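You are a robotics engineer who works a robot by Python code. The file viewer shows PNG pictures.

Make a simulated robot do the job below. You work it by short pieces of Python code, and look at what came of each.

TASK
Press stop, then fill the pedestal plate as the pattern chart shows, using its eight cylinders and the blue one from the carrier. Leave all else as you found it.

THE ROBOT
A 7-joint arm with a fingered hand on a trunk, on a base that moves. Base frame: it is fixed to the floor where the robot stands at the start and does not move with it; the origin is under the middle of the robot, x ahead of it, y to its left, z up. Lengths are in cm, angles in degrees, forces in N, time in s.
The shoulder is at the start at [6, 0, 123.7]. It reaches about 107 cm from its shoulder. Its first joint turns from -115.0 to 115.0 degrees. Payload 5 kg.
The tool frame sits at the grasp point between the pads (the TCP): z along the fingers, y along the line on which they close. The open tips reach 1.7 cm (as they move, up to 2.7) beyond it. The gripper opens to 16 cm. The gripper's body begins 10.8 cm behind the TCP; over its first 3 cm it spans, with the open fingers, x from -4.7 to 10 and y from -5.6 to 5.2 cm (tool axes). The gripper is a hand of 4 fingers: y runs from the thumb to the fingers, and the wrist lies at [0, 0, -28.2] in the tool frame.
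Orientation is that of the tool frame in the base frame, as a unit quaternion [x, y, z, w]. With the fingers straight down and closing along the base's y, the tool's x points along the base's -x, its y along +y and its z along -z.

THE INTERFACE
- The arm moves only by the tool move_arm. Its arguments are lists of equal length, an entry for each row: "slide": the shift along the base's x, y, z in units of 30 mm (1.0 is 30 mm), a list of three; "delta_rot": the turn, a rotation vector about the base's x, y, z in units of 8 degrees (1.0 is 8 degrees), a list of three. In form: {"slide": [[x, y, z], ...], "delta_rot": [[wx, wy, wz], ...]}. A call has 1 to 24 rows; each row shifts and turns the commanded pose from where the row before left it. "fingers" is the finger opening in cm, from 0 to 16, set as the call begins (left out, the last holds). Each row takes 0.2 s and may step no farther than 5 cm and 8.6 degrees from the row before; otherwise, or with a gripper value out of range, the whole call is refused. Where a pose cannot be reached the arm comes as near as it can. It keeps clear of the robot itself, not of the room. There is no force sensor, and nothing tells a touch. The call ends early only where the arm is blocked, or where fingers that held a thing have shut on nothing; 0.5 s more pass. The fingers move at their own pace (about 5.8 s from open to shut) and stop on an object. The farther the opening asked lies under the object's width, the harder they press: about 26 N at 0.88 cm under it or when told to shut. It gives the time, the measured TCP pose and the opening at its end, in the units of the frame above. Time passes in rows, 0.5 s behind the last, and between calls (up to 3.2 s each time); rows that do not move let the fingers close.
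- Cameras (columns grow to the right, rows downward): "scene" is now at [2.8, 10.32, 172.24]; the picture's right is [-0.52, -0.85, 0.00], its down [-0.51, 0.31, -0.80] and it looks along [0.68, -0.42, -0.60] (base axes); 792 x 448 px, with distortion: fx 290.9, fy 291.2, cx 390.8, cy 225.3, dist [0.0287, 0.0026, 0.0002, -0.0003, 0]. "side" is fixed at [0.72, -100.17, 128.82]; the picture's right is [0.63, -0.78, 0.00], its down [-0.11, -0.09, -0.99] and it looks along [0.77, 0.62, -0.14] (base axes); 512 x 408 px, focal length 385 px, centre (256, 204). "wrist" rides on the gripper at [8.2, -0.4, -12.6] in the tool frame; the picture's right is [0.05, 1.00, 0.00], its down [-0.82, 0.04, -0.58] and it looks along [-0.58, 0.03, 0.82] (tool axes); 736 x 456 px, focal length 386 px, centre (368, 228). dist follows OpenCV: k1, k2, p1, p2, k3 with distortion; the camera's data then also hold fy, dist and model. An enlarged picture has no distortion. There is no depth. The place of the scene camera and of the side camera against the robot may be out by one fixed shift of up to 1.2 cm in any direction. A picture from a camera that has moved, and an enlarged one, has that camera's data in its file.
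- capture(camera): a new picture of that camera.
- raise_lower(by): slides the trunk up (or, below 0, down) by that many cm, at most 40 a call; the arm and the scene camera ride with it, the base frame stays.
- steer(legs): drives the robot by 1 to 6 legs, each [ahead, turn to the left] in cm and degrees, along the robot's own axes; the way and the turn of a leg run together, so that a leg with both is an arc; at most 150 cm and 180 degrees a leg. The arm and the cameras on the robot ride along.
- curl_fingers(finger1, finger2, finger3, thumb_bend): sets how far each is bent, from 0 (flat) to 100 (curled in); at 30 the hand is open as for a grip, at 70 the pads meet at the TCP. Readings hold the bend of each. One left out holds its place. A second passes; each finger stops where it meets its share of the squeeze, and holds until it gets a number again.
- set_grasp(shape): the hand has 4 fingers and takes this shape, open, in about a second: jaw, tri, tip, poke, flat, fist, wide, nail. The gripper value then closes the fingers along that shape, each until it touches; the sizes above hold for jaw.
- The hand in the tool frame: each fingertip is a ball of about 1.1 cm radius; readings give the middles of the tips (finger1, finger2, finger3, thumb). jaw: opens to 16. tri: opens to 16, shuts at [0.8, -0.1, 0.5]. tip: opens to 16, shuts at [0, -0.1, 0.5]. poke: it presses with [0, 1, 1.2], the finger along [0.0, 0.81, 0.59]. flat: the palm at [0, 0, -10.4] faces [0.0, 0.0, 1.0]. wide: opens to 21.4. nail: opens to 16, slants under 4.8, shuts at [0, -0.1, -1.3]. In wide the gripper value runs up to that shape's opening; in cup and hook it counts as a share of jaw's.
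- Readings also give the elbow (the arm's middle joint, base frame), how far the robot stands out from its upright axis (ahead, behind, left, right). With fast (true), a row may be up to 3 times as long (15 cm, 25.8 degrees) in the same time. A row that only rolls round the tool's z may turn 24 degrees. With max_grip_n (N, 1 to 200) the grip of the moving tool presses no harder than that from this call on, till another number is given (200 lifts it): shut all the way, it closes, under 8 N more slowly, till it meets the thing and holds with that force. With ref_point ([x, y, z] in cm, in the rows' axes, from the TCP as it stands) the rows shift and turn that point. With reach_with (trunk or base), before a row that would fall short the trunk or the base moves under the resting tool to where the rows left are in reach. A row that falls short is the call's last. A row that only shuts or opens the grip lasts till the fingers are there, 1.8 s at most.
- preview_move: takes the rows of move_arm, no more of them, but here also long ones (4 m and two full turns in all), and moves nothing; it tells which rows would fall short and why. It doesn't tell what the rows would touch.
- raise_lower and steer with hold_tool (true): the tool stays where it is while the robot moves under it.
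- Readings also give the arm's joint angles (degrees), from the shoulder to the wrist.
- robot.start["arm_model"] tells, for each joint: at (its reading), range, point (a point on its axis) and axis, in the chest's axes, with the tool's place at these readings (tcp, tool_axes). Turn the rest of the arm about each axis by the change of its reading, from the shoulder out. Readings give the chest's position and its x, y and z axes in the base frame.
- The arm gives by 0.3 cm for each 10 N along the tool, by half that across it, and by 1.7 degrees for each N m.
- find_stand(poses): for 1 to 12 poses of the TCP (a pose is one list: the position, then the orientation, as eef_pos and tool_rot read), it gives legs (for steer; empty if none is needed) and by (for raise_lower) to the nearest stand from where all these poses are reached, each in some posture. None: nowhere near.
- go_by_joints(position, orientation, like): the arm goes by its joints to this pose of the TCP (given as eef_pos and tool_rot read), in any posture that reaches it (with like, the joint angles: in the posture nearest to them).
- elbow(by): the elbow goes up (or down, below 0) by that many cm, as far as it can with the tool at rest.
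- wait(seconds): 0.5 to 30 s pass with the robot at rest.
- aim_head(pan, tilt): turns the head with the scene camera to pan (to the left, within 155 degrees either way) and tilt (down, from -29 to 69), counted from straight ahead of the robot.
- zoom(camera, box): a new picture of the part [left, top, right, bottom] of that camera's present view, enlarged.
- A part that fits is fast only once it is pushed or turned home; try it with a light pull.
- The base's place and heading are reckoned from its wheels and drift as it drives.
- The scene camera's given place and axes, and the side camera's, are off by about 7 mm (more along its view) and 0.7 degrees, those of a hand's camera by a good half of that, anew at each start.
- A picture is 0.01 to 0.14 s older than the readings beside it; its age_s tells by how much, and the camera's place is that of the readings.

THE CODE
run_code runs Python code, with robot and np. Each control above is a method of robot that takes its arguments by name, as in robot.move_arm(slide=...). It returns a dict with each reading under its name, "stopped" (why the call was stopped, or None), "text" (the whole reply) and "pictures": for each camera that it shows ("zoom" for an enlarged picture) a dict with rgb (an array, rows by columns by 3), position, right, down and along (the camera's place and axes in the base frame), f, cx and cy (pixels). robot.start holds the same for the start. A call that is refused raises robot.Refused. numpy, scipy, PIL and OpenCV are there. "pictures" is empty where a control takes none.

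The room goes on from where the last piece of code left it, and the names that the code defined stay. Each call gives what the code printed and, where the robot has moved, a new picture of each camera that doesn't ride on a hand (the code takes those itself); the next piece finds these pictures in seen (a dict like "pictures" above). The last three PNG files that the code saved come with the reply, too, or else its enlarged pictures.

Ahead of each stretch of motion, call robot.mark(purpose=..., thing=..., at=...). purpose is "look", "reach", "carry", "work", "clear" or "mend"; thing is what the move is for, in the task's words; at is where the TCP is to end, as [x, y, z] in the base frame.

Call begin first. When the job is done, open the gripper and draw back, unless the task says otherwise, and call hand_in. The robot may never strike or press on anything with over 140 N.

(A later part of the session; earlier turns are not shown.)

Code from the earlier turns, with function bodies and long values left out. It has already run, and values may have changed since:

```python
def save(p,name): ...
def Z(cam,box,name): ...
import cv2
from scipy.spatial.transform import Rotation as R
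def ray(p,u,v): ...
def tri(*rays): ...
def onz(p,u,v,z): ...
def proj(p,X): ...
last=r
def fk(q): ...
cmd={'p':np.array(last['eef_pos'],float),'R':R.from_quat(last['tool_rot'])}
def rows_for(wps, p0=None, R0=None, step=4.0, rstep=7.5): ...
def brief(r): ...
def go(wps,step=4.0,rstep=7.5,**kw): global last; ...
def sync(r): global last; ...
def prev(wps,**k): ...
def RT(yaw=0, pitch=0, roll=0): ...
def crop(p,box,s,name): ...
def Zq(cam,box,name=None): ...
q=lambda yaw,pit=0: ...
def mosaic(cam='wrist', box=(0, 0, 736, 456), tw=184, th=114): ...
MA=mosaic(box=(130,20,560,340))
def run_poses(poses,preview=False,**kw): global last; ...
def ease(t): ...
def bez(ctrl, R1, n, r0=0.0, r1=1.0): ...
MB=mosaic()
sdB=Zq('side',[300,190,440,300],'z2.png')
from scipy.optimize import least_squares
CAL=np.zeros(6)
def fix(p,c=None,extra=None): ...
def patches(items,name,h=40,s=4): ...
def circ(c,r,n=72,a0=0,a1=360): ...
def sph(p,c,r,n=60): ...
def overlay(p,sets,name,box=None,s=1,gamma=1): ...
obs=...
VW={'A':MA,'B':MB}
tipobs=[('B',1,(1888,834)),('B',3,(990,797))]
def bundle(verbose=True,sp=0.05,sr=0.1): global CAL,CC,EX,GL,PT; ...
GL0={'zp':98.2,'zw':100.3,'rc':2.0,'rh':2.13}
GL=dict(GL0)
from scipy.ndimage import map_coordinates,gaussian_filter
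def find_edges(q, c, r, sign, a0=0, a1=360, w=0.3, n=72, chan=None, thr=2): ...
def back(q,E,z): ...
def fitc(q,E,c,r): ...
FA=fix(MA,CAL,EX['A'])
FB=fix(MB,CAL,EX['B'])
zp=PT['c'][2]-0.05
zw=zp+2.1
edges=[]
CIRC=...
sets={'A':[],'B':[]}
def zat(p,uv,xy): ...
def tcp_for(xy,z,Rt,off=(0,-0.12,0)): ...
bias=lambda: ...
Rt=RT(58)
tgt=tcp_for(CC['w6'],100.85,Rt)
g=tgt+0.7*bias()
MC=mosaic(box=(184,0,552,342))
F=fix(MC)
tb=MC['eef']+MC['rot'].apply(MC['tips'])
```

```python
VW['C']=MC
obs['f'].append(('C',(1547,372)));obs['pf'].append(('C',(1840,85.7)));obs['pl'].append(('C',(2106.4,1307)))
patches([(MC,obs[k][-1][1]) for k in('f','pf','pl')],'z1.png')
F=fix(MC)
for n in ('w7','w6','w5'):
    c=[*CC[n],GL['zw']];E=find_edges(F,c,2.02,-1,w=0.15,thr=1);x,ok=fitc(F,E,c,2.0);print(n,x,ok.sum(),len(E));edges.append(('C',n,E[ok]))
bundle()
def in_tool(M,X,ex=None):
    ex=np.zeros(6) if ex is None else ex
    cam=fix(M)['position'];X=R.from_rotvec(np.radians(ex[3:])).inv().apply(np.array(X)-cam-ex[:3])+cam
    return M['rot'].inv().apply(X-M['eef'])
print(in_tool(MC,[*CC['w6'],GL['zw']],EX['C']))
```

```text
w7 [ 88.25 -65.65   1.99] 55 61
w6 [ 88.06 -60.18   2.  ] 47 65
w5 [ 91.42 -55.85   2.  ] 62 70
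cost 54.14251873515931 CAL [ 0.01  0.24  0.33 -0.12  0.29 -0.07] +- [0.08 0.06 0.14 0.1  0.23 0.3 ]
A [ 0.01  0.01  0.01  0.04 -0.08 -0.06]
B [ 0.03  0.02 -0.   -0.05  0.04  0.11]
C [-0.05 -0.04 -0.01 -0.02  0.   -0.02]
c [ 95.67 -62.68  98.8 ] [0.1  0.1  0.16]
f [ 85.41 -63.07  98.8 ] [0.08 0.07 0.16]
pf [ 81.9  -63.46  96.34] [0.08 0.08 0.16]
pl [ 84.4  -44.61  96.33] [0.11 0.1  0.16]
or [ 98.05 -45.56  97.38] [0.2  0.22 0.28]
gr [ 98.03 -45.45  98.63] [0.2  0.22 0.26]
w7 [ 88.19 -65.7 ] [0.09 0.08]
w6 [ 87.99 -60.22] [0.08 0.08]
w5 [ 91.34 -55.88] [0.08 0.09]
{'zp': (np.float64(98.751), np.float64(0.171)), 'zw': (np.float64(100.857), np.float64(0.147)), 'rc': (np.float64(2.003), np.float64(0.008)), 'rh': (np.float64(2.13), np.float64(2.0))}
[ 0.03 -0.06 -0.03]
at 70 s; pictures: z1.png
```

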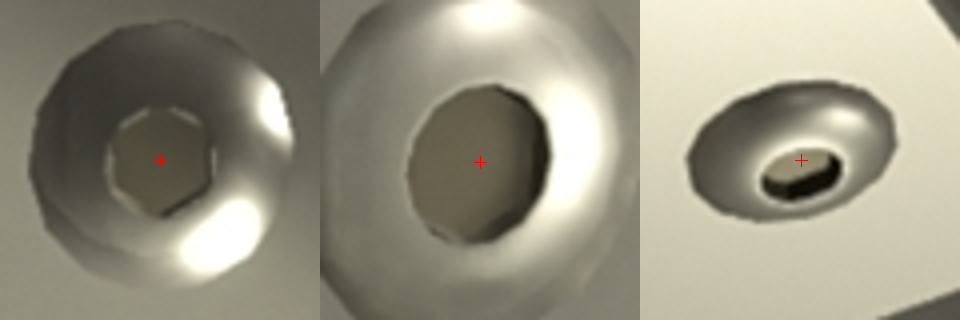

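```python
r=run_poses([(cmd['p']+[0,0,-0.15],cmd['R']),(cmd['p']+[0,0,-0.15],cmd['R']),(cmd['p']+[0,0,-0.15],cmd['R'])],fingers=0,max_grip_n=10)
print(r['text'])
def shot(box=(230,70,506,320)):
    P=Zq('wrist',box);P.update(eef=np.array(last['eef_pos']),rot=R.from_quat(last['tool_rot']),tips=np.array(last['fingertips']),cmdp=cmd['p'].copy(),cmdR=cmd['R']);return P
S1=shot((245,110,490,262));F=fix(S1)
overlay(F,[(circ([*CC['w6'],GL['zw']],2),'red')],'z1.png',s=1.5)
Zq('side',[320,220,430,300],'z2.png');
```

```text
{'stopped': None, 'time_s': 70.9, 'eef_pos': [87.85, -60.04, 100.57], 'tool_rot': [-0.487, 0.873, 0.0, -0.003], 'gripper_width': 3.47, 'joint angles': [-9.4, 26.5, -8.2, 114.0, -6.7, 46.6, -163.2], 'elbow': [59.67, -59.28, 156.43]}
tips [[2.94, 12.47, -1.55], [0.06, 2.92, 0.62], [-3.0, 12.53, -1.46], [-0.07, -3.14, 0.42]] cmd [ 88.01 -60.25 100.66]
time_s: 70.9
eef_pos: [87.85, -60.04, 100.57]
tool_rot: [-0.487, 0.873, 0.0, -0.003]
gripper_width: 3.47
shape: tip
bend: [1.0, 61.0, 1.0, 61.0]
fingertips: [[2.94, 12.47, -1.55], [0.06, 2.92, 0.62], [-3.0, 12.53, -1.46], [-0.07, -3.14, 0.42]]
joint angles: [-9.4, 26.5, -8.2, 114.0, -6.7, 46.6, -163.2]
elbow: [59.67, -59.28, 156.43]
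joints allow a turn about the tool's z of: [360.0, -50.0]
trunk travel left (down, up): [-84.6, 14.4]
robot x, y, heading: [32.75, -61.29, -0.5]
stands out: [62.6, 30.2, 34.5, 34.5]
chest position: [33.19, -61.59, 123.5]
chest axes: [[0.9999, -0.0109, -0.0001], [0.0109, 0.9999, -0.0001], [0.0001, 0.0, 1.0]]
head pan, tilt: [-14.9, 58.1]
at 71 s; pictures: scene, side, z1.png, z2.png
```

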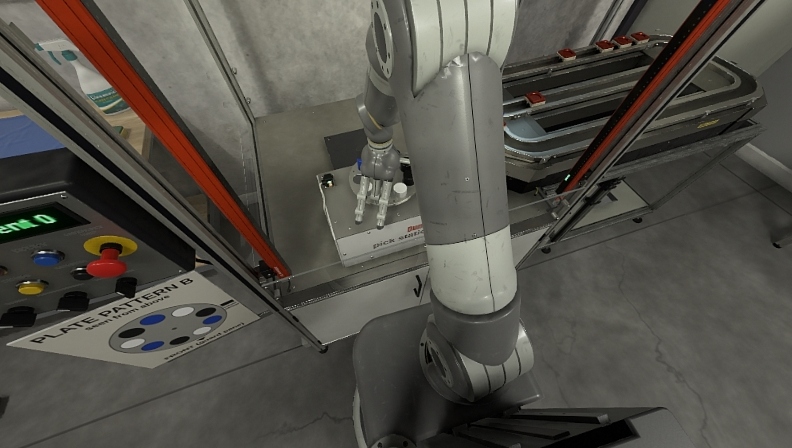

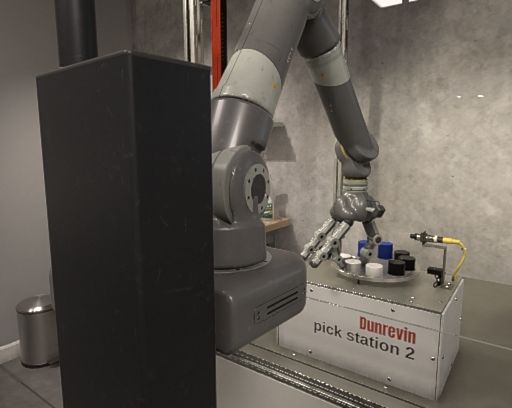

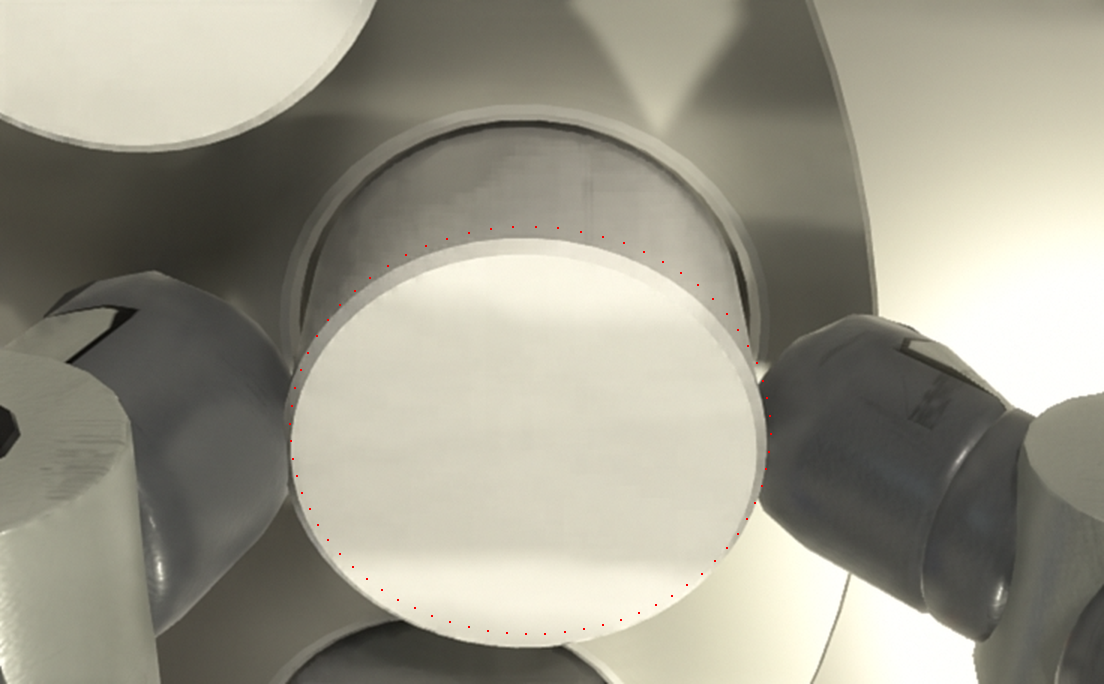

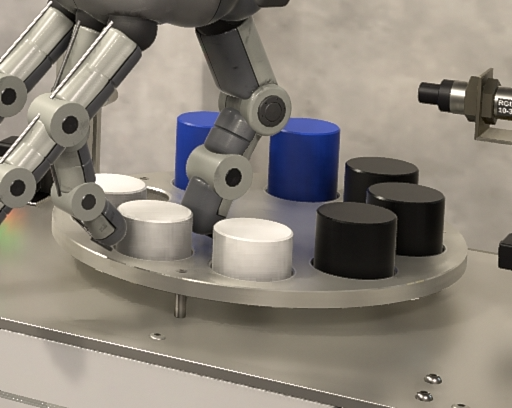

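```python
PC=np.array([95.63,-62.68]);PY=2.2;ZP=98.78
def H(i): a=np.radians(PY-80+40*i);return PC+8.0*np.array([np.cos(a),np.sin(a)])
TOP={'w':100.98,'k':101.7,'b':102.9};ZB=98.45
state={0:'k',1:'k',2:'b',3:'b',4:None,5:'w',6:None,7:'w',8:'k'}
def hand_spheres(tips):
    t=np.array(tips);S=[]
    for k,base in ((0,[3,4.4,-10.5]),(2,[-3,4.4,-10.5])):
        for u in np.linspace(0,1,8):S.append((t[k]*(1-u)+np.array(base)*u,1.15+0.4*min(1,u*4)))
    for k,sg in ((1,1),(3,-1)):
        j1=t[k]+[0,sg*2.1,-1.9];j2=np.array([0,t[k][1]*0.6+sg*4.6,-5.0]);j3=np.array([0,sg*4.4,-10.5])
        for a,b,r0,r1 in ((t[k],j1,1.15,1.6),(j1,j2,1.6,1.7),(j2,j3,1.7,1.6)):
            for u in np.linspace(0,1,4):S.append((a*(1-u)+b*u,r0*(1-u)+r1*u))
    S+= [(np.array([8.6,-0.4,-13.0]),2.2)]+[(np.array([x,y,-13.]),2.6) for x in(-2.5,2.5) for y in(-3,0,3)]
    return np.array([s[0] for s in S]),np.array([s[1] for s in S])
def dcyl(X,xy,r,top):
    a=np.linalg.norm(X[:,:2]-xy,axis=1)-r;b=X[:,2]-top
    return np.where((a>0)&(b>0),np.hypot(a,b),np.maximum(a,b))
def dbox(X,lo,hi):
    q=np.maximum(np.array(lo)-X,X-np.array(hi));return np.linalg.norm(np.maximum(q,0),axis=1)+np.minimum(q.max(axis=1),0)
FA=fix(MA,CAL,EX['A'])
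print('sensor',onz(FA,533+520,1026+80,107.2),onz(FA,390+520,1112+80,109),'box',onz(FA,345+520,825+80,101.2),onz(FA,420+520,860+80,101.2),onz(FA,410+520,790+80,101.2))
BOX={'tip':([96.7,-74,106.2],[98.7,-70.8,108.2]),'nut':([96.1,-82,104.6],[99.6,-73.3,109.1]),'beam':([93.3,-79.5,96],[97,-75.2,101.6]),'led':([97.8,-47.5,96],[100.5,-43,100])}
def clearance(poses,held=None,skip=()):
    c,rad=hand_spheres(last['fingertips']);worst={}
    allp=[(cmd['p'],cmd['R'])]+list(poses);fine=[]
    for (a,Ra),(b,Rb) in zip(allp[:-1],allp[1:]):
        for u in (0.33,0.67,1):fine.append((a*(1-u)+b*u,R.from_rotvec((Rb*Ra.inv()).as_rotvec()*u)*Ra))
    for p,Rt in fine:
        X=p+Rt.apply(c);D={}
        for i,s in state.items():
            if s and i not in skip:
                D['hand-%d'%i]=(dcyl(X,H(i),2,TOP[s])-rad).min()
                if held:D['held-%d'%i]=dcyl(np.array([p-[0,0,held[0]]]),H(i),4,TOP[s])[0]
        for k,(lo,hi) in BOX.items():
            D['hand-'+k]=(dbox(X,lo,hi)-rad).min()
            if held:D['held-'+k]=dbox(np.vstack([circ(p+[0,0,z],2,24) for z in np.linspace(-held[0],held[1],5)]),lo,hi).min()
        for k,v in D.items():worst[k]=min(worst.get(k,99),v)
    print('clear',[(k,round(float(v),2)) for k,v in sorted(worst.items(),key=lambda kv:kv[1])[:5]]);return min(worst.values())
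BIAS=np.array([0.09,-0.11,0.0])
def arc(g,Rt,n,h,r0=0.15,r1=0.85):
    a=cmd['p'];g=np.array(g,float)
    return bez([[a[0],a[1],(a[2]+h)/2],[a[0],a[1],h],[g[0],g[1],h],[g[0],g[1],(g[2]+h)/2],g],Rt,n,r0,r1)
Rt=RT(-3);g=tcp_for(H(4),101.75,Rt,(0.02,-0.1,0))+BIAS
ps=arc(g,Rt,16,108);print(np.array([p for p,_ in ps])[:,2])
m=clearance(ps,held=(2.25,0.35));run_poses(ps,preview=True)
if m>0.6:
    robot.mark(purpose='carry',thing='white cylinder to the left pocket of the plate',at=[*H(4),100.7])
    r=run_poses(ps)
    MD=mosaic(box=(0,0,552,342));F=fix(MD)
    overlay(F,[(circ([*H(4),ZP],2.22),'red'),(circ([*CC['w5'],GL['zw']],2),'red'),(np.array(list(PT.values())),'cyan')],'z1.png',box=(0,0,2200,1400),s=0.7)
    Zq('side',[320,220,430,300],'z2.png');
```

```text
sensor [ 97.74 -70.97 107.2 ] [ 98.89 -73.97 109.  ] box [ 96.45 -77.01 101.2 ] [ 97.5  -75.22 101.2 ] [ 95.26 -75.14 101.2 ]
[101.3  102.1  103.04 104.05 104.99 105.74 106.24 106.49 106.49 106.26
 105.77 105.02 104.11 103.18 102.38 101.75]
clear [('held-5', 1.16), ('hand-7', 1.35), ('held-3', 1.37), ('held-7', 1.46), ('hand-3', 1.71)]
16 max step 1.3312046135730513 6.7646171191691105 every row is in reach
fingertips at the last pose, as now bent (base frame): [[94.3, -42.1, 103.3], [96.8, -51.8, 101.1], [100.3, -42.4, 103.3], [96.5, -57.9, 101.4]]
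{'stopped': None, 'time_s': 74.7, 'eef_pos': [96.67, -54.66, 101.77], 'tool_rot': [0.024, 1.0, 0.0, 0.0], 'gripper_width': 3.61, 'joint angles': [-21.7, 37.0, -19.0, 95.5, -0.8, 58.5, -106.9], 'elbow': [64.18, -53.54, 152.18]}
tips [[3.04, 9.68, 0.35], [-0.06, 2.71, 0.6], [-3.0, 9.96, 0.29], [-0.02, -3.04, 0.36]] cmd [ 96.83 -54.77 101.75]
at 75 s; pictures: scene, side, z1.png, z2.png
```

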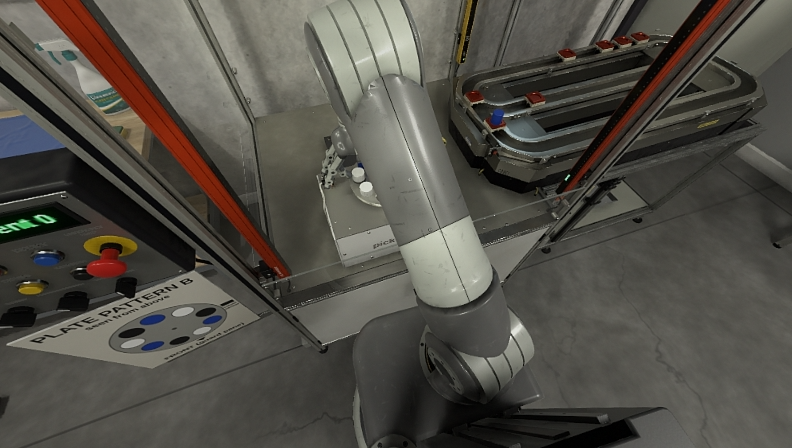

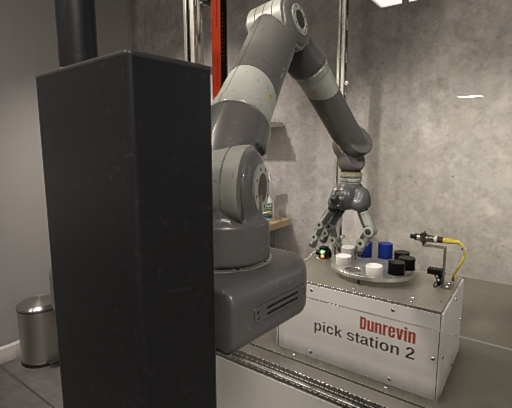

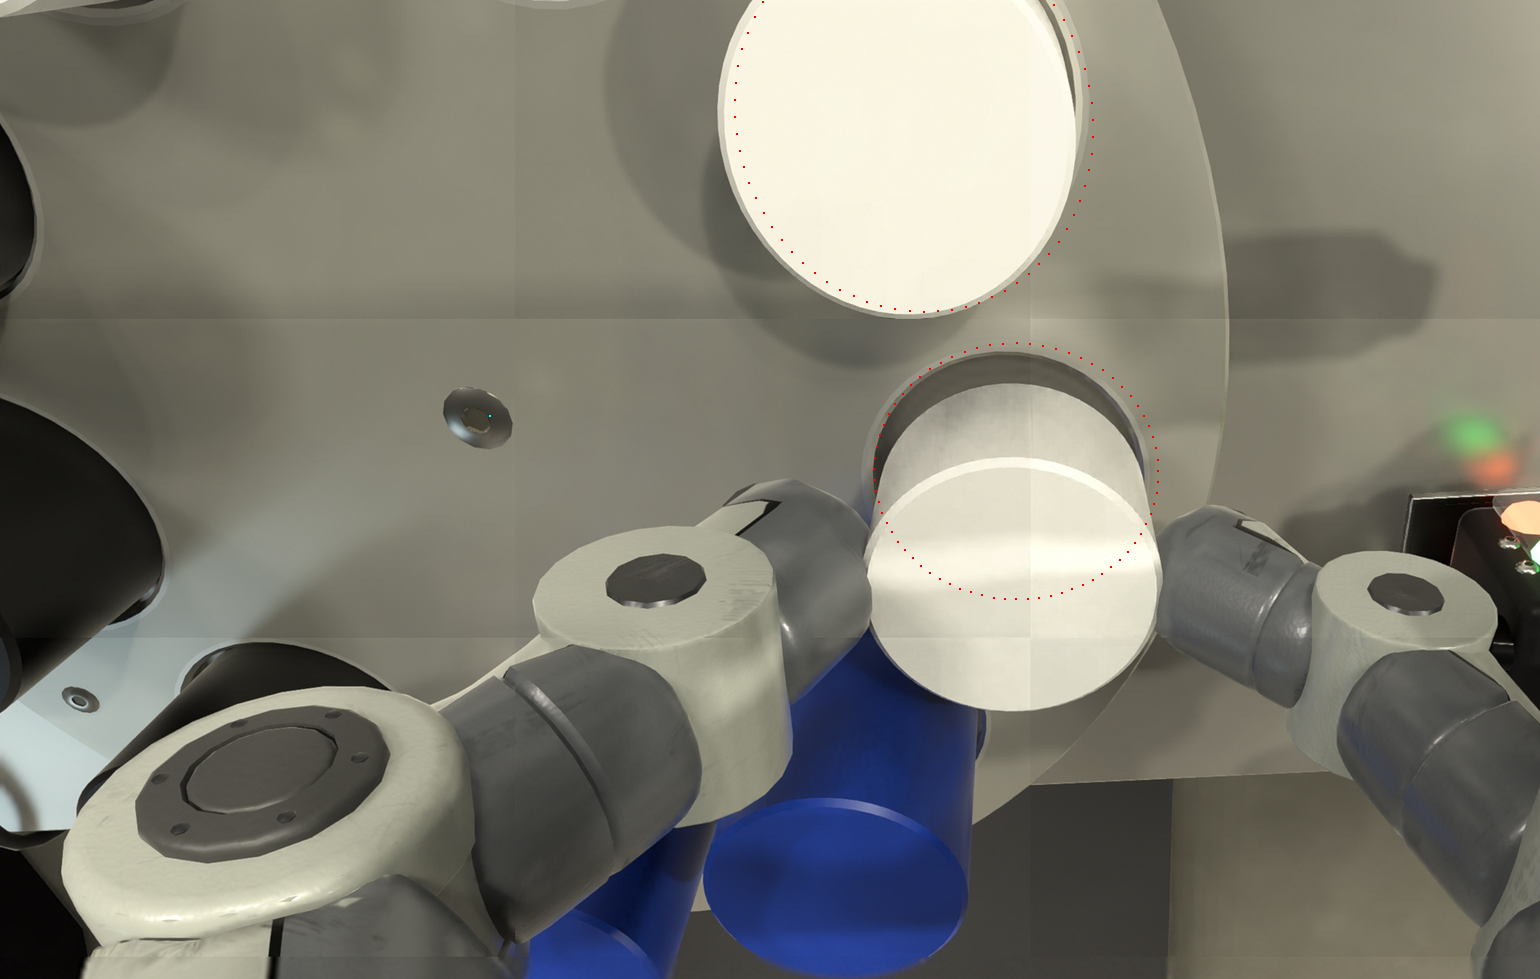

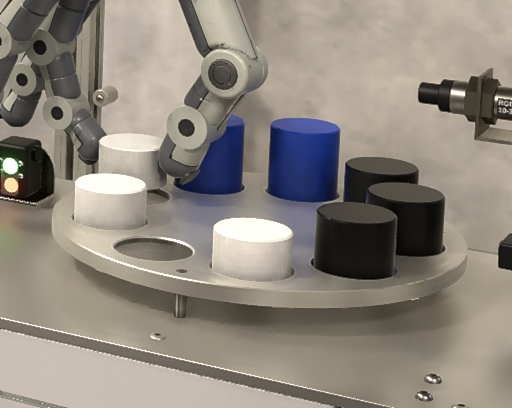

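```python
print(last['bend'])
def edge_along(q,g,X,Nrm,w,sign,thr=0.5):
    # search along image normals (px) round projected points
    uv=proj(q,X);n=proj(q,X+0.01*Nrm)-uv;n/=np.linalg.norm(n,axis=1)[:,None];out=[];idx=[]
    s=np.arange(-w,w+.01,0.5);big=g.shape[1]>1000
    for i,(a,b) in enumerate(zip(uv,n)):
        L=a+np.outer(s,b)
        if L.min()<2 or L[:,0].max()>g.shape[1]-2 or L[:,1].max()>g.shape[0]-2: continue
        if big and ((L[0,0]-2)//736!=(L[-1,0]+2)//736 or (L[0,0]+2)//736!=(L[-1,0]-2)//736 or (L[0,1]-2)//456!=(L[-1,1]+2)//456 or (L[0,1]+2)//456!=(L[-1,1]-2)//456): continue
        pr=gaussian_filter(map_coordinates(g,[L[:,1]-.5,L[:,0]-.5],order=1),1.5);dg=sign*np.gradient(pr) if sign else np.abs(np.gradient(pr))
        k=np.argmax(dg)
        if dg[k]>thr and 0<k<len(s)-1: out.append(L[k])
    return np.array(out).reshape(-1,2)
def fit3(q,E,c,r,fixz=False):
    f=lambda x:np.linalg.norm(back(q,E,c[2] if fixz else x[2])[:,:2]-x[:2],axis=1)-r
    s=least_squares(f,np.array(c,float),loss='soft_l1',f_scale=0.02);s=least_squares(f,s.x,loss='cauchy',f_scale=0.015);return s.x,np.abs(s.fun)<0.035
F=fix(MD);sh=np.array([0.06,-0.19])
c=[*(CC['w5']+sh),GL['zw']];E5=find_edges(F,c,2.02,-1,w=0.07,thr=.5,a0=-150,a1=80);x5,ok5=fit3(F,E5,c,2.0);print('w5',x5,x5-[*CC['w5'],GL['zw']],ok5.sum())
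c=[*(H(4)+sh),ZP-0.12];Eh=find_edges(F,c,2.1,1,w=0.12,thr=.5,a0=100,a1=280);xh,okh=fit3(F,Eh,c,2.1,True);print('hole',xh,okh.sum(),fit3(F,Eh,c,2.1)[0])
c=[96.6,-54.8,101.95];Et=find_edges(F,c,2.0,-1,w=0.2,thr=.5);xt,okt=fit3(F,Et,c,2.0);print('top',xt,okt.sum(),in_tool(MD,xt))
c=xt-[0,0,2.3];Eb=find_edges(F,c,2.0,-1,w=0.25,thr=.5,a0=110,a1=250);xb,okb=fit3(F,Eb,c,2.0,True);print('bottom',xb,okb.sum(),fit3(F,Eb,c,2.0)[0])
print('screw',onz(F,476.5/.7,420.5/.7,98.8))
overlay(F,[(E5[ok5],'red'),(Eh[okh],'red'),(Et[okt],'red'),(Eb[okb],'blue')],'z1.png',box=(1000,200,1800,1100),s=1.3)
Zq('side',[305,228,375,278],'z2.png');
```

```text
[25.0, 62.0, 22.0, 61.0]
w5 [ 91.41 -56.08 100.9 ] [ 0.07 -0.19  0.04] 42
hole [ 96.76 -54.9   98.66] 68 [ 96.69 -54.89  98.86]
top [ 96.74 -54.79 101.98] 53 [-0.08 -0.13 -0.21]
bottom [ 96.74 -54.82  99.68] 71 [ 96.73 -54.82  99.7 ]
screw [ 95.74 -62.91  98.8 ]
at 75 s; pictures: z1.png, z2.png
```

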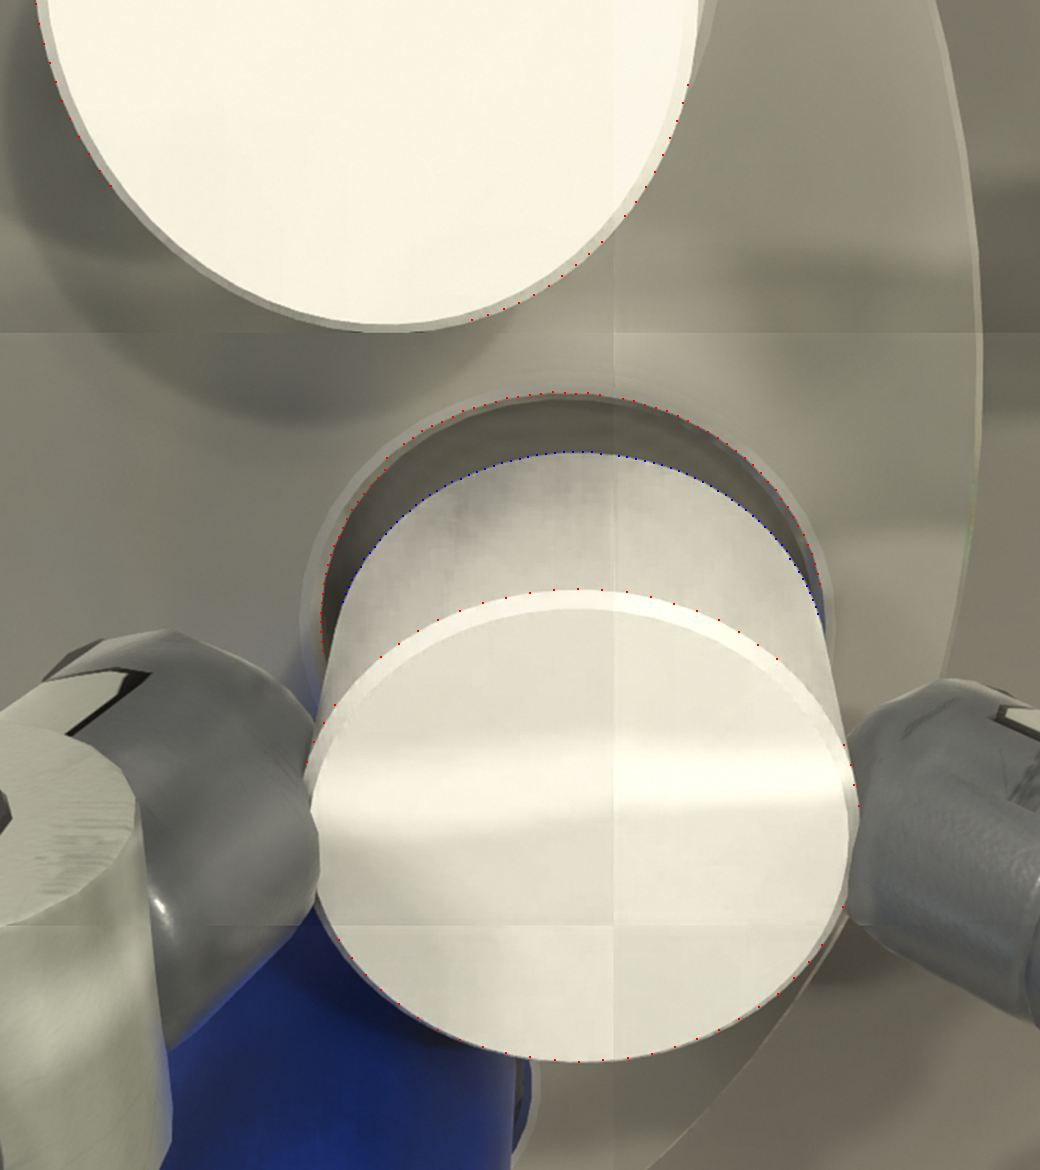

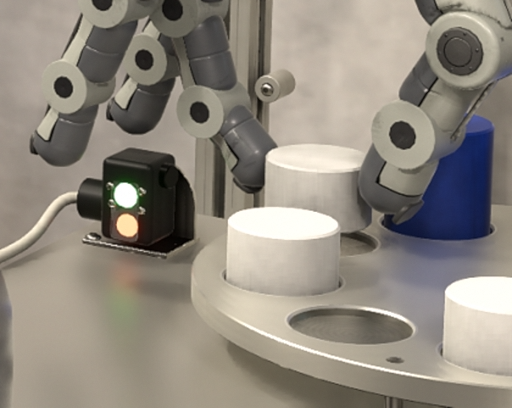

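```python
g=cmd['p']+[0.0,-0.09,-0.45]
r=run_poses(bez([g],None,3),fingers=2.8); print(r['bend'])
Zq('side',[305,228,375,278],'z2.png');S1=shot((245,100,490,252));save(S1,'z1.png')
```

```text
{'stopped': None, 'time_s': 75.6, 'eef_pos': [96.71, -54.75, 101.38], 'tool_rot': [0.024, 1.0, 0.0, 0.0], 'gripper_width': 3.61, 'joint angles': [-21.5, 37.3, -18.9, 95.6, -0.5, 58.0, -106.9], 'elbow': [64.21, -53.44, 151.98]}
tips [[3.04, 9.68, 0.35], [-0.06, 2.71, 0.6], [-3.0, 9.96, 0.29], [-0.02, -3.04, 0.36]] cmd [ 96.83 -54.86 101.3 ]
[25.0, 62.0, 22.0, 61.0]
at 76 s; pictures: scene, side, z2.png, z1.png
```

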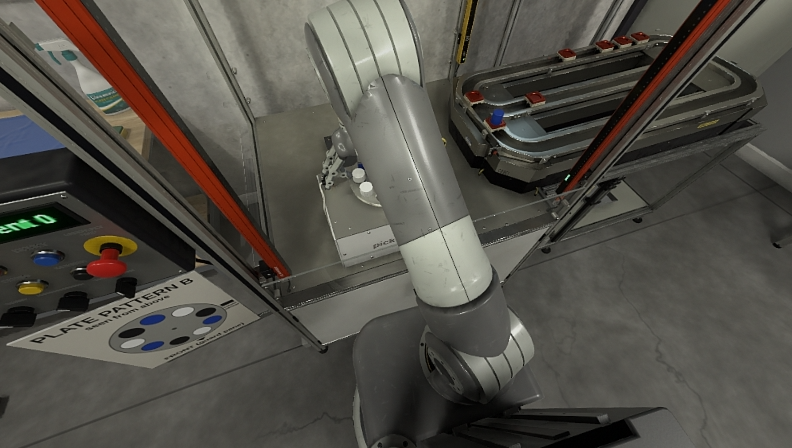

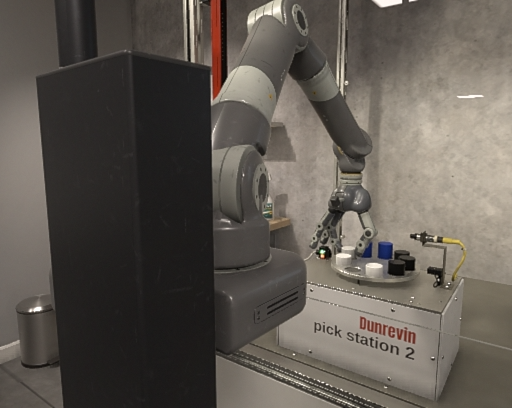

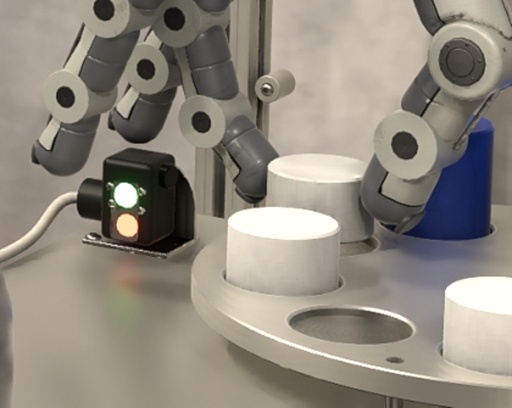

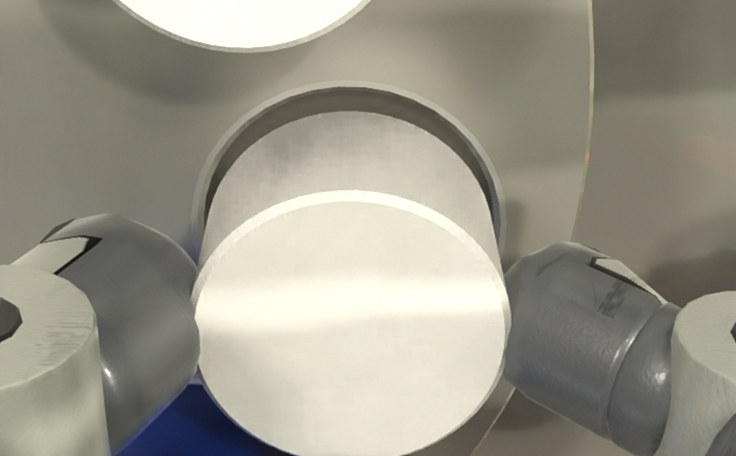

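```python
r=robot.curl_fingers(finger1=0,finger3=0); last=r; brief(r); print(r['bend'],r['fingertips'])
Zq('side',[305,228,375,278],'z2.png');S1=shot((245,100,490,252));save(S1,'z1.png')
```

```text
{'stopped': None, 'time_s': 76.5, 'eef_pos': [96.72, -54.73, 101.35], 'tool_rot': [0.024, 1.0, 0.0, 0.0], 'gripper_width': 13.09, 'joint angles': [-21.5, 37.4, -18.9, 95.6, -0.5, 57.9, -106.9], 'elbow': [64.21, -53.44, 151.98]}
[13.0, 62.0, 12.0, 61.0] [[2.97, 11.14, -0.52], [-0.06, 2.71, 0.6], [-2.99, 11.27, -0.46], [-0.02, -3.04, 0.36]]
at 77 s; pictures: scene, side, z2.png, z1.png
```

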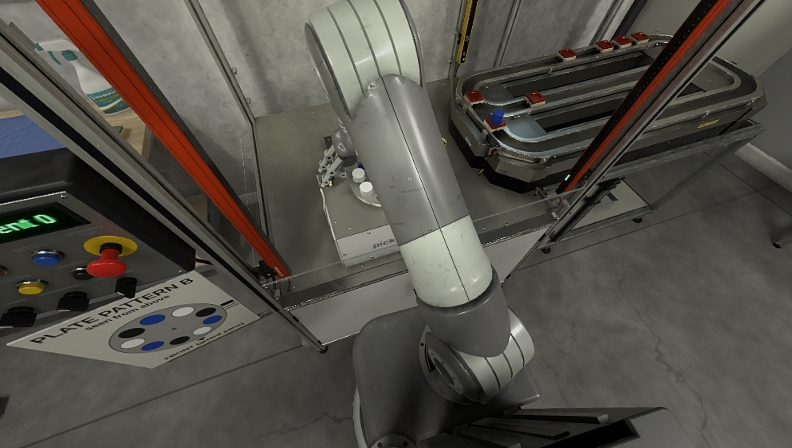

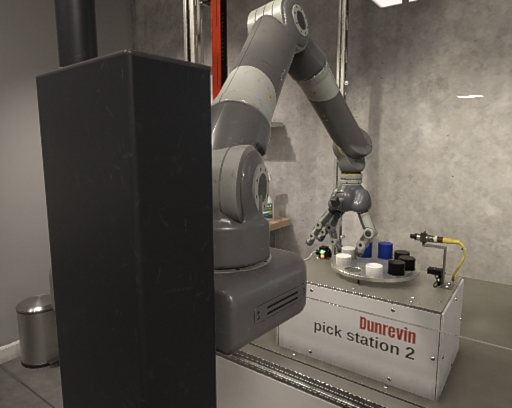

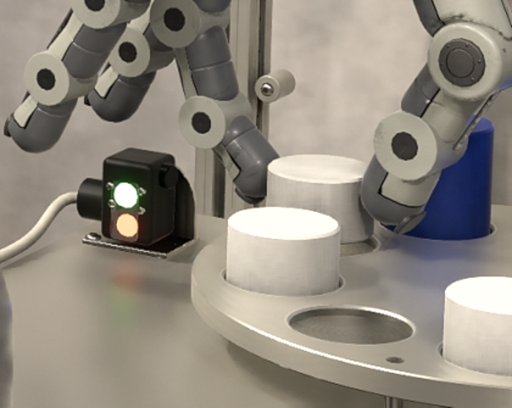

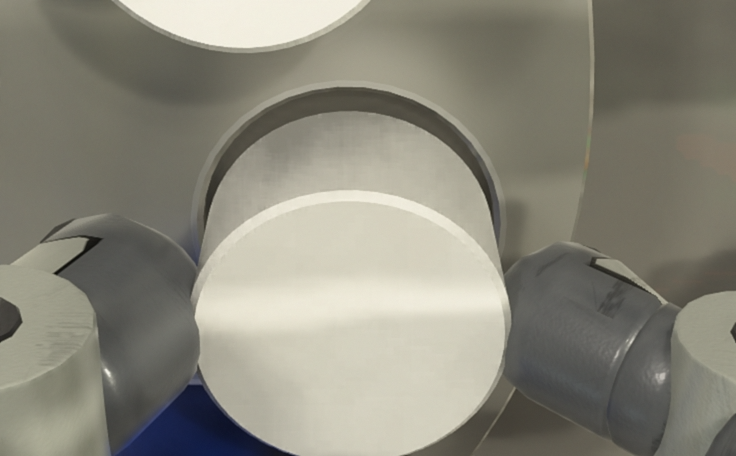

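```python
print(last['shape'])
g=cmd['p']+[0.0,0.0,-0.72]
r=run_poses(bez([g],None,3)); print(r['bend'],r['shape'])
Zq('side',[305,228,375,278],'z2.png');S1=shot((230,100,506,271));save(S1,'z1.png')
F=fix(S1);c=[96.74,-54.88,100.92];Et=find_edges(F,c,2.0,-1,w=0.2,thr=.5);xt,okt=fit3(F,Et,c,2.0);print('top',xt,okt.sum(),in_tool(S1,xt))
```

```text
fingers
{'stopped': None, 'time_s': 77.7, 'eef_pos': [96.63, -54.82, 100.54], 'tool_rot': [0.024, 1.0, 0.0, 0.0], 'gripper_width': 13.28, 'joint angles': [-21.3, 37.9, -18.6, 95.9, -0.1, 56.9, -106.8], 'elbow': [64.52, -53.18, 151.7]}
tips [[3.0, 11.36, -0.65], [-0.06, 2.71, 0.6], [-3.05, 11.62, -0.72], [-0.02, -3.04, 0.36]] cmd [ 96.83 -54.86 100.58]
[11.0, 62.0, 9.0, 61.0] fingers
top [ 96.64 -55.03 100.9 ] 61 [-0.02 -0.21 -0.36]
at 78 s; pictures: scene, side, z2.png, z1.png
```

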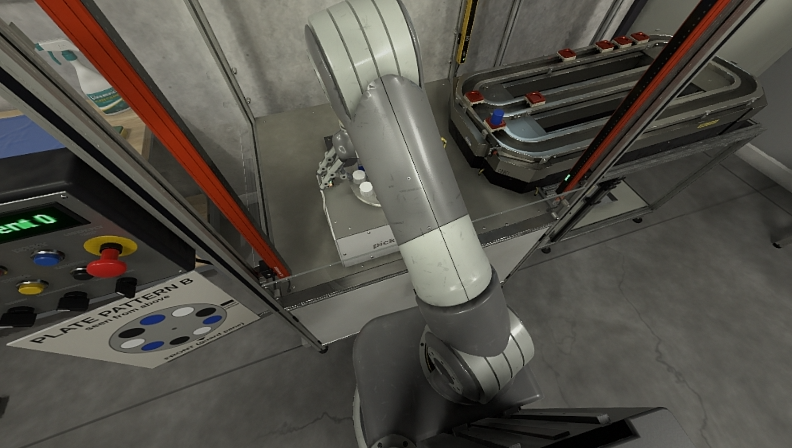

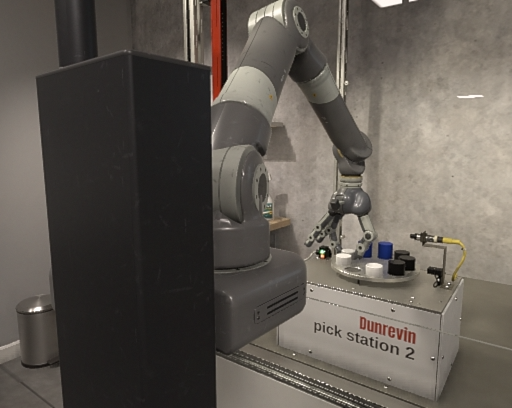

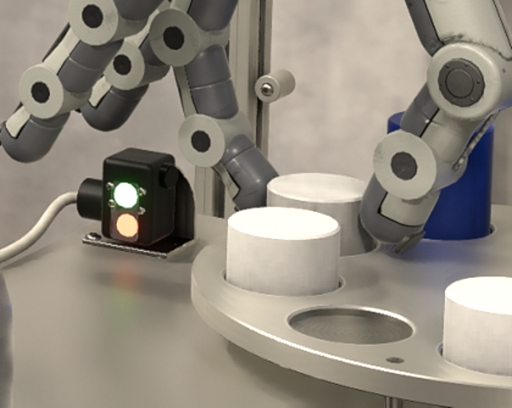

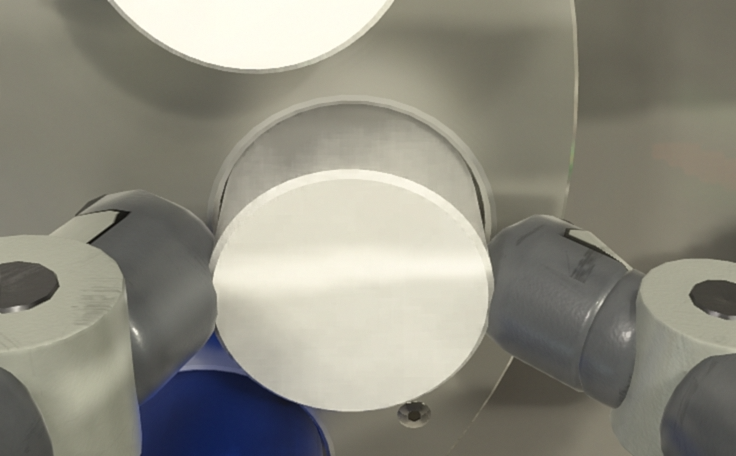

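```python
robot.mark(purpose='clear',thing='white cylinder in the left pocket',at=[*H(4),104])
r=robot.curl_fingers(finger2=55,thumb_bend=55); last=r; brief(r); print(r['bend'],r['fingertips'])
S1=shot((230,100,506,271));save(S1,'z3.png')
state[4]='w'
BIAS=np.array([0.12,-0.2,0.0])
Rt=RT(50);g=tcp_for(H(1),101.25,Rt,(0.0,-0.1,0))+BIAS
ps=arc(g,Rt,16,108.5)
m=clearance(ps);run_poses(ps,preview=True)
```

```text
{'stopped': None, 'time_s': 78.9, 'eef_pos': [96.65, -54.8, 100.54], 'tool_rot': [0.024, 1.0, 0.0, 0.0], 'gripper_width': 15.74, 'joint angles': [-21.3, 37.9, -18.6, 95.9, -0.1, 56.9, -106.8], 'elbow': [64.52, -53.18, 151.7]}
[1.0, 55.0, 1.0, 55.0] [[2.94, 12.56, -1.62], [0.04, 3.97, 0.62], [-2.96, 12.44, -1.51], [-0.09, -4.12, 0.4]]
clear [('hand-4', 0.7), ('hand-1', 0.7), ('hand-led', 0.97), ('hand-5', 1.1), ('hand-3', 1.85)]
16 max step 1.6339801528336717 5.877454218294474 every row is in reach
fingertips at the last pose, as now bent (base frame): [[90.2, -61.9, 102.9], [98.7, -65.1, 100.7], [94.1, -57.4, 102.8], [105.0, -70.4, 100.9]]
at 79 s; pictures: scene, side, z3.png
```

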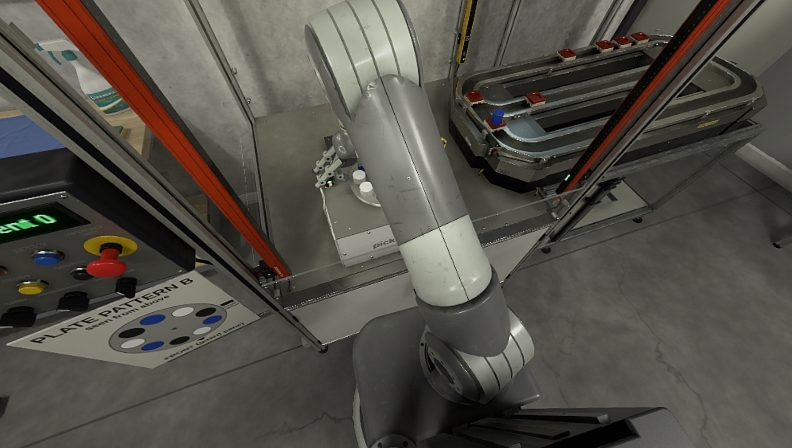

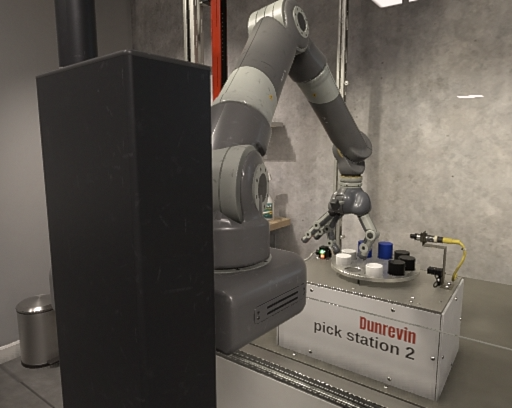

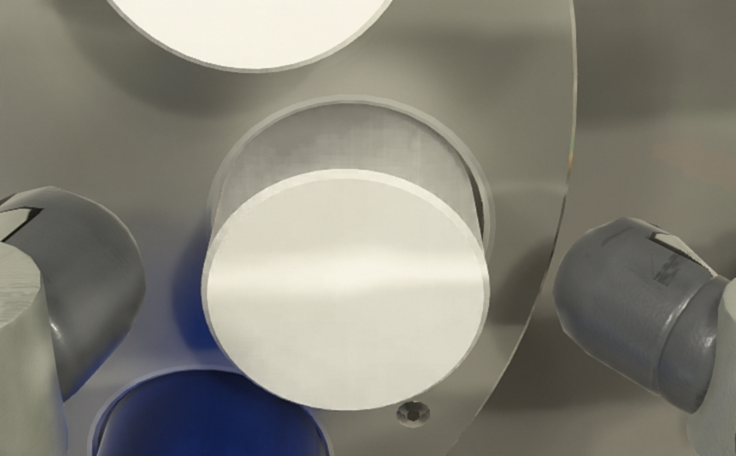

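```python
gh=g+[0,0,3.5]
ps=arc(gh,Rt,13,108.3,r0=0.2,r1=1.0)
m=clearance(ps)
keep=last['fingertips'];last['fingertips']=[[3,12.5,-1.5],[0,9,.5],[-3,12.5,-1.5],[0,-9.3,.4]];clearance(ps);last['fingertips']=keep
robot.mark(purpose='reach',thing='black cylinder at the back right of the plate',at=g.tolist())
r=run_poses(ps,fingers=5.9);print(r['shape'],r['bend'])
ME=mosaic(box=(0,0,736,342));F=fix(ME)
def show(M,name='z1.png',box=(300,0,2700,1400),s=0.65,ex=None,gamma=0.8):
    F=fix(M,CAL,ex);sets=[(np.array(list(PT.values())),'cyan')]
    for i,c in state.items():
        sets.append((circ([*H(i),TOP[c]-0.11],2,48),'red') if c else (circ([*H(i),ZP],2.22,48),'lime'))
    overlay(F,sets,name,box=box,s=s,gamma=gamma)
show(ME)
Zq('side',[320,200,460,300],'z2.png');
```

```text
clear [('hand-4', 0.69), ('hand-led', 1.01), ('hand-1', 1.9), ('hand-3', 1.94), ('hand-2', 2.54)]
clear [('hand-led', -0.53), ('hand-tip', 0.14), ('hand-0', 0.88), ('hand-nut', 1.56), ('hand-8', 2.04)]
{'stopped': None, 'time_s': 82.0, 'eef_pos': [101.86, -67.64, 104.77], 'tool_rot': [-0.424, 0.906, 0.001, 0.001], 'gripper_width': 6.01, 'joint angles': [-0.4, 40.1, -7.8, 82.9, -12.5, 67.5, -168.1], 'elbow': [67.12, -62.36, 150.59]}
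tips [[3.03, 12.43, -1.48], [0.04, 3.97, 0.62], [-2.96, 12.44, -1.51], [0.08, -4.38, 0.38]] cmd [101.99 -67.72 104.75]
tip [2.0, 55.0, 2.0, 55.0]
at 82 s; pictures: scene, side, z1.png, z2.png
```

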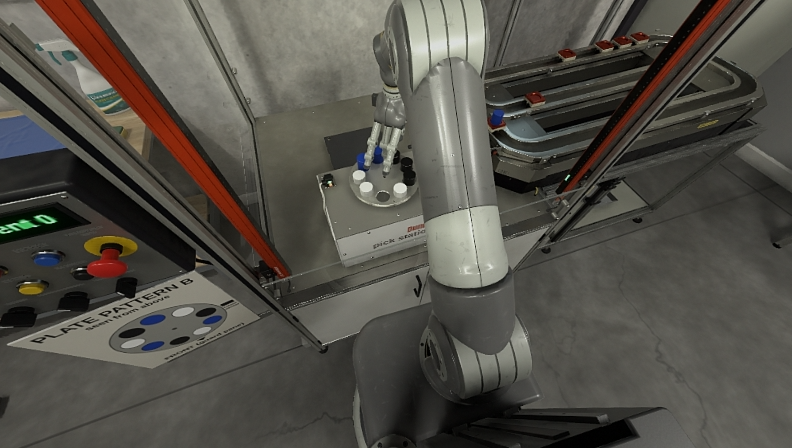

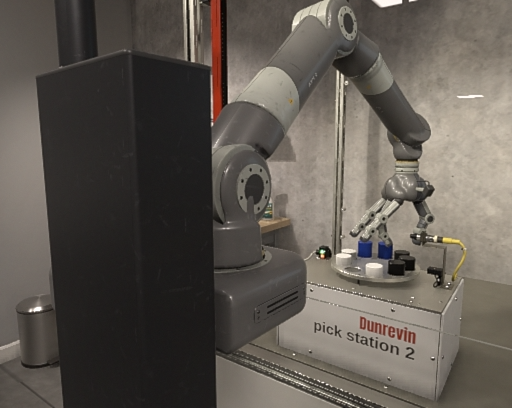

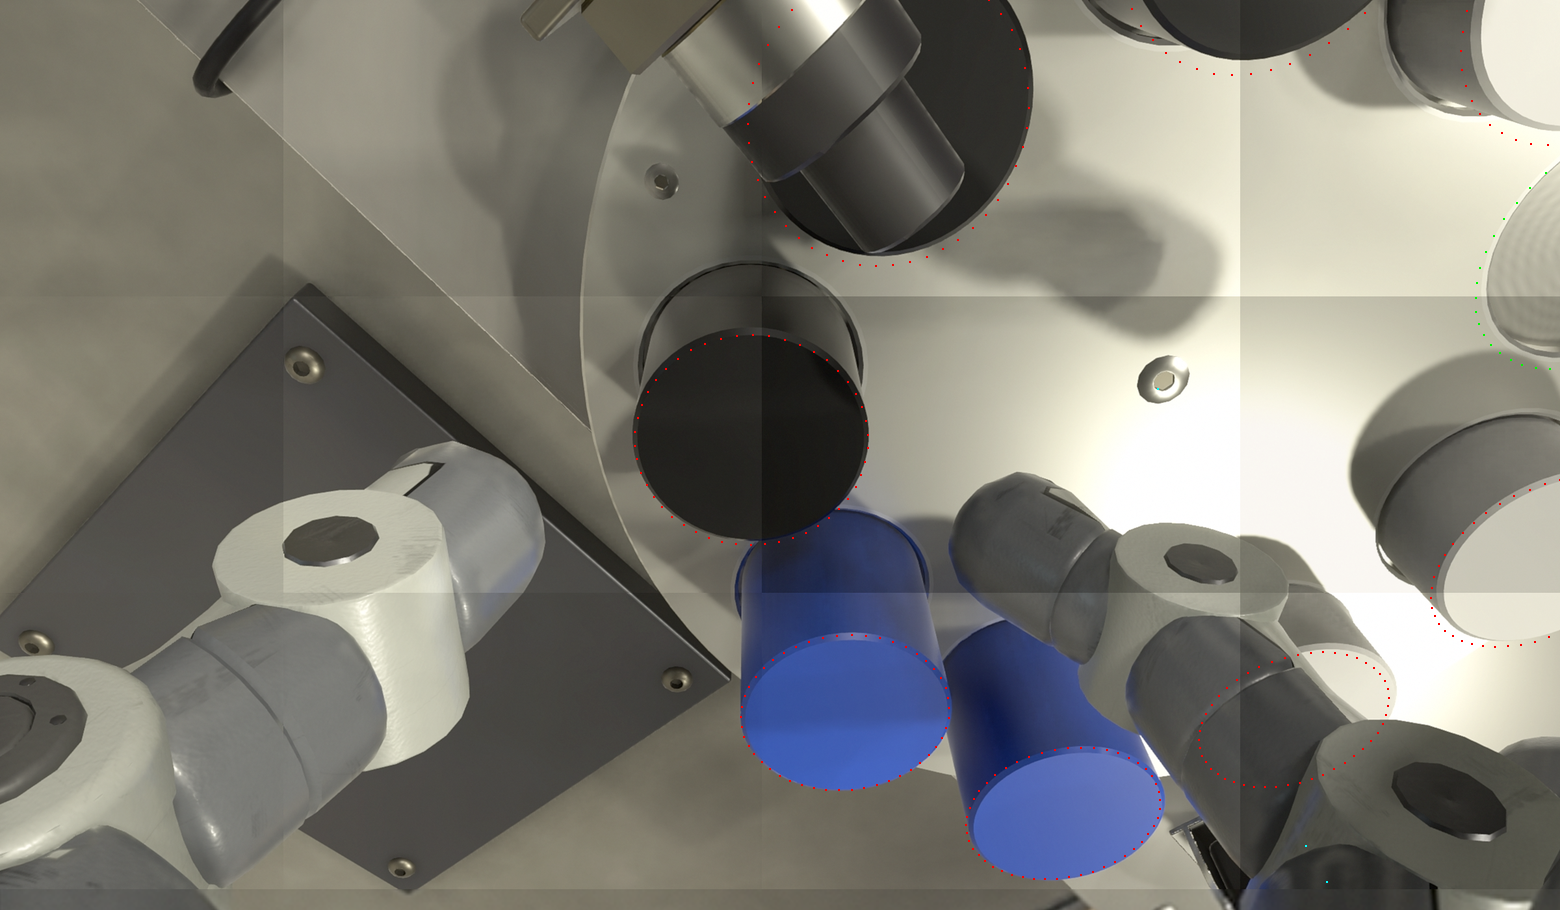

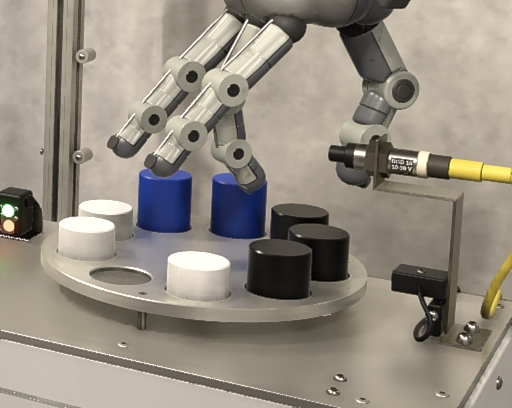

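```python
from scipy.optimize import minimize
def around(X,half=110):
    b=robot.capture(camera='wrist')['pictures']['wrist'];u,v=proj(fix(b),X);hh=half*456/736
    u=np.clip(u,half,736-half);v=np.clip(v,hh,456-hh);return shot((u-half,v-hh,u+half,v+hh))
def grads(P,sig):
    g=np.sqrt(P['rgb'].astype(np.float32)+4);g=cv2.GaussianBlur(g,(0,0),sig)
    return np.gradient(g,axis=1),np.gradient(g,axis=0)
def cscore(F,G,c,r,a0=0,a1=360,n=120,k=0.05):
    X=circ(c,r,n,a0,a1);uv=proj(F,X);t=proj(F,circ(c,r,n,a0+.5,a1+.5))-uv;t/=np.linalg.norm(t,axis=1)[:,None]
    mx=(uv[:,0]-.5).astype(np.float32)[None];my=(uv[:,1]-.5).astype(np.float32)[None]
    gx=cv2.remap(G[0],mx,my,cv2.INTER_LINEAR)[0];gy=cv2.remap(G[1],mx,my,cv2.INTER_LINEAR)[0]
    m=np.linalg.norm(gx*t[:,1:2]-gy*t[:,0:1],axis=1);return np.log1p(m/k).mean()
def fit_rings(P,c0,rings,rng=0.4,zr=0.3):
    # rings: (dz,r,a0,a1,weight)
    F=fix(P);G=grads(P,2.0);sc=lambda c,G:sum(w*cscore(F,G,np.array(c)+[0,0,dz],r,a0,a1) for dz,r,a0,a1,w in rings)
    c0=np.array(c0,float);d=c0-F['position'];d/=d[2]
    cand=[c0+[a,b,0]+d*z for a in np.arange(-rng,rng+.01,0.04) for b in np.arange(-rng,rng+.01,0.04) for z in ((-zr,0,zr) if zr else (0,))]
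    c=max(cand,key=lambda c:sc(c,G));G=grads(P,1.2)
    mk=lambda x:c+[x[0],x[1],0]+(d*x[2]*5 if zr else 0)
    s=minimize(lambda x:-sc(mk(x),G),np.zeros(3),method='Nelder-Mead',options=dict(initial_simplex=np.vstack([np.zeros(3),0.02*np.eye(3)]),xatol=1e-3,fatol=1e-4))
    return mk(s.x),-s.fun
TOPR=[(0,2.0,0,360,1),(0.11,1.89,0,360,0.7)]
def meas_top(c0,name='z1.png',half=110,rng=0.4):
    P=around(np.array(c0)-[0,0,1],half);c,s=fit_rings(P,c0,TOPR,rng)
    overlay(fix(P),[(circ(c,2,48),'red')],name,s=1.4,gamma=0.7);print('top',c,'score',round(s,2),'tool',in_tool(P,c),'vs nominal',c-c0);return c,P
c,P=meas_top([*H(1),TOP['k']-0.11])
```

```text
top [101.84 -67.77 101.79] score 4.76 tool [ 0.13 -0.07  2.98] vs nominal [-0.12 -0.19  0.2 ]
at 82 s; pictures: z1.png
```

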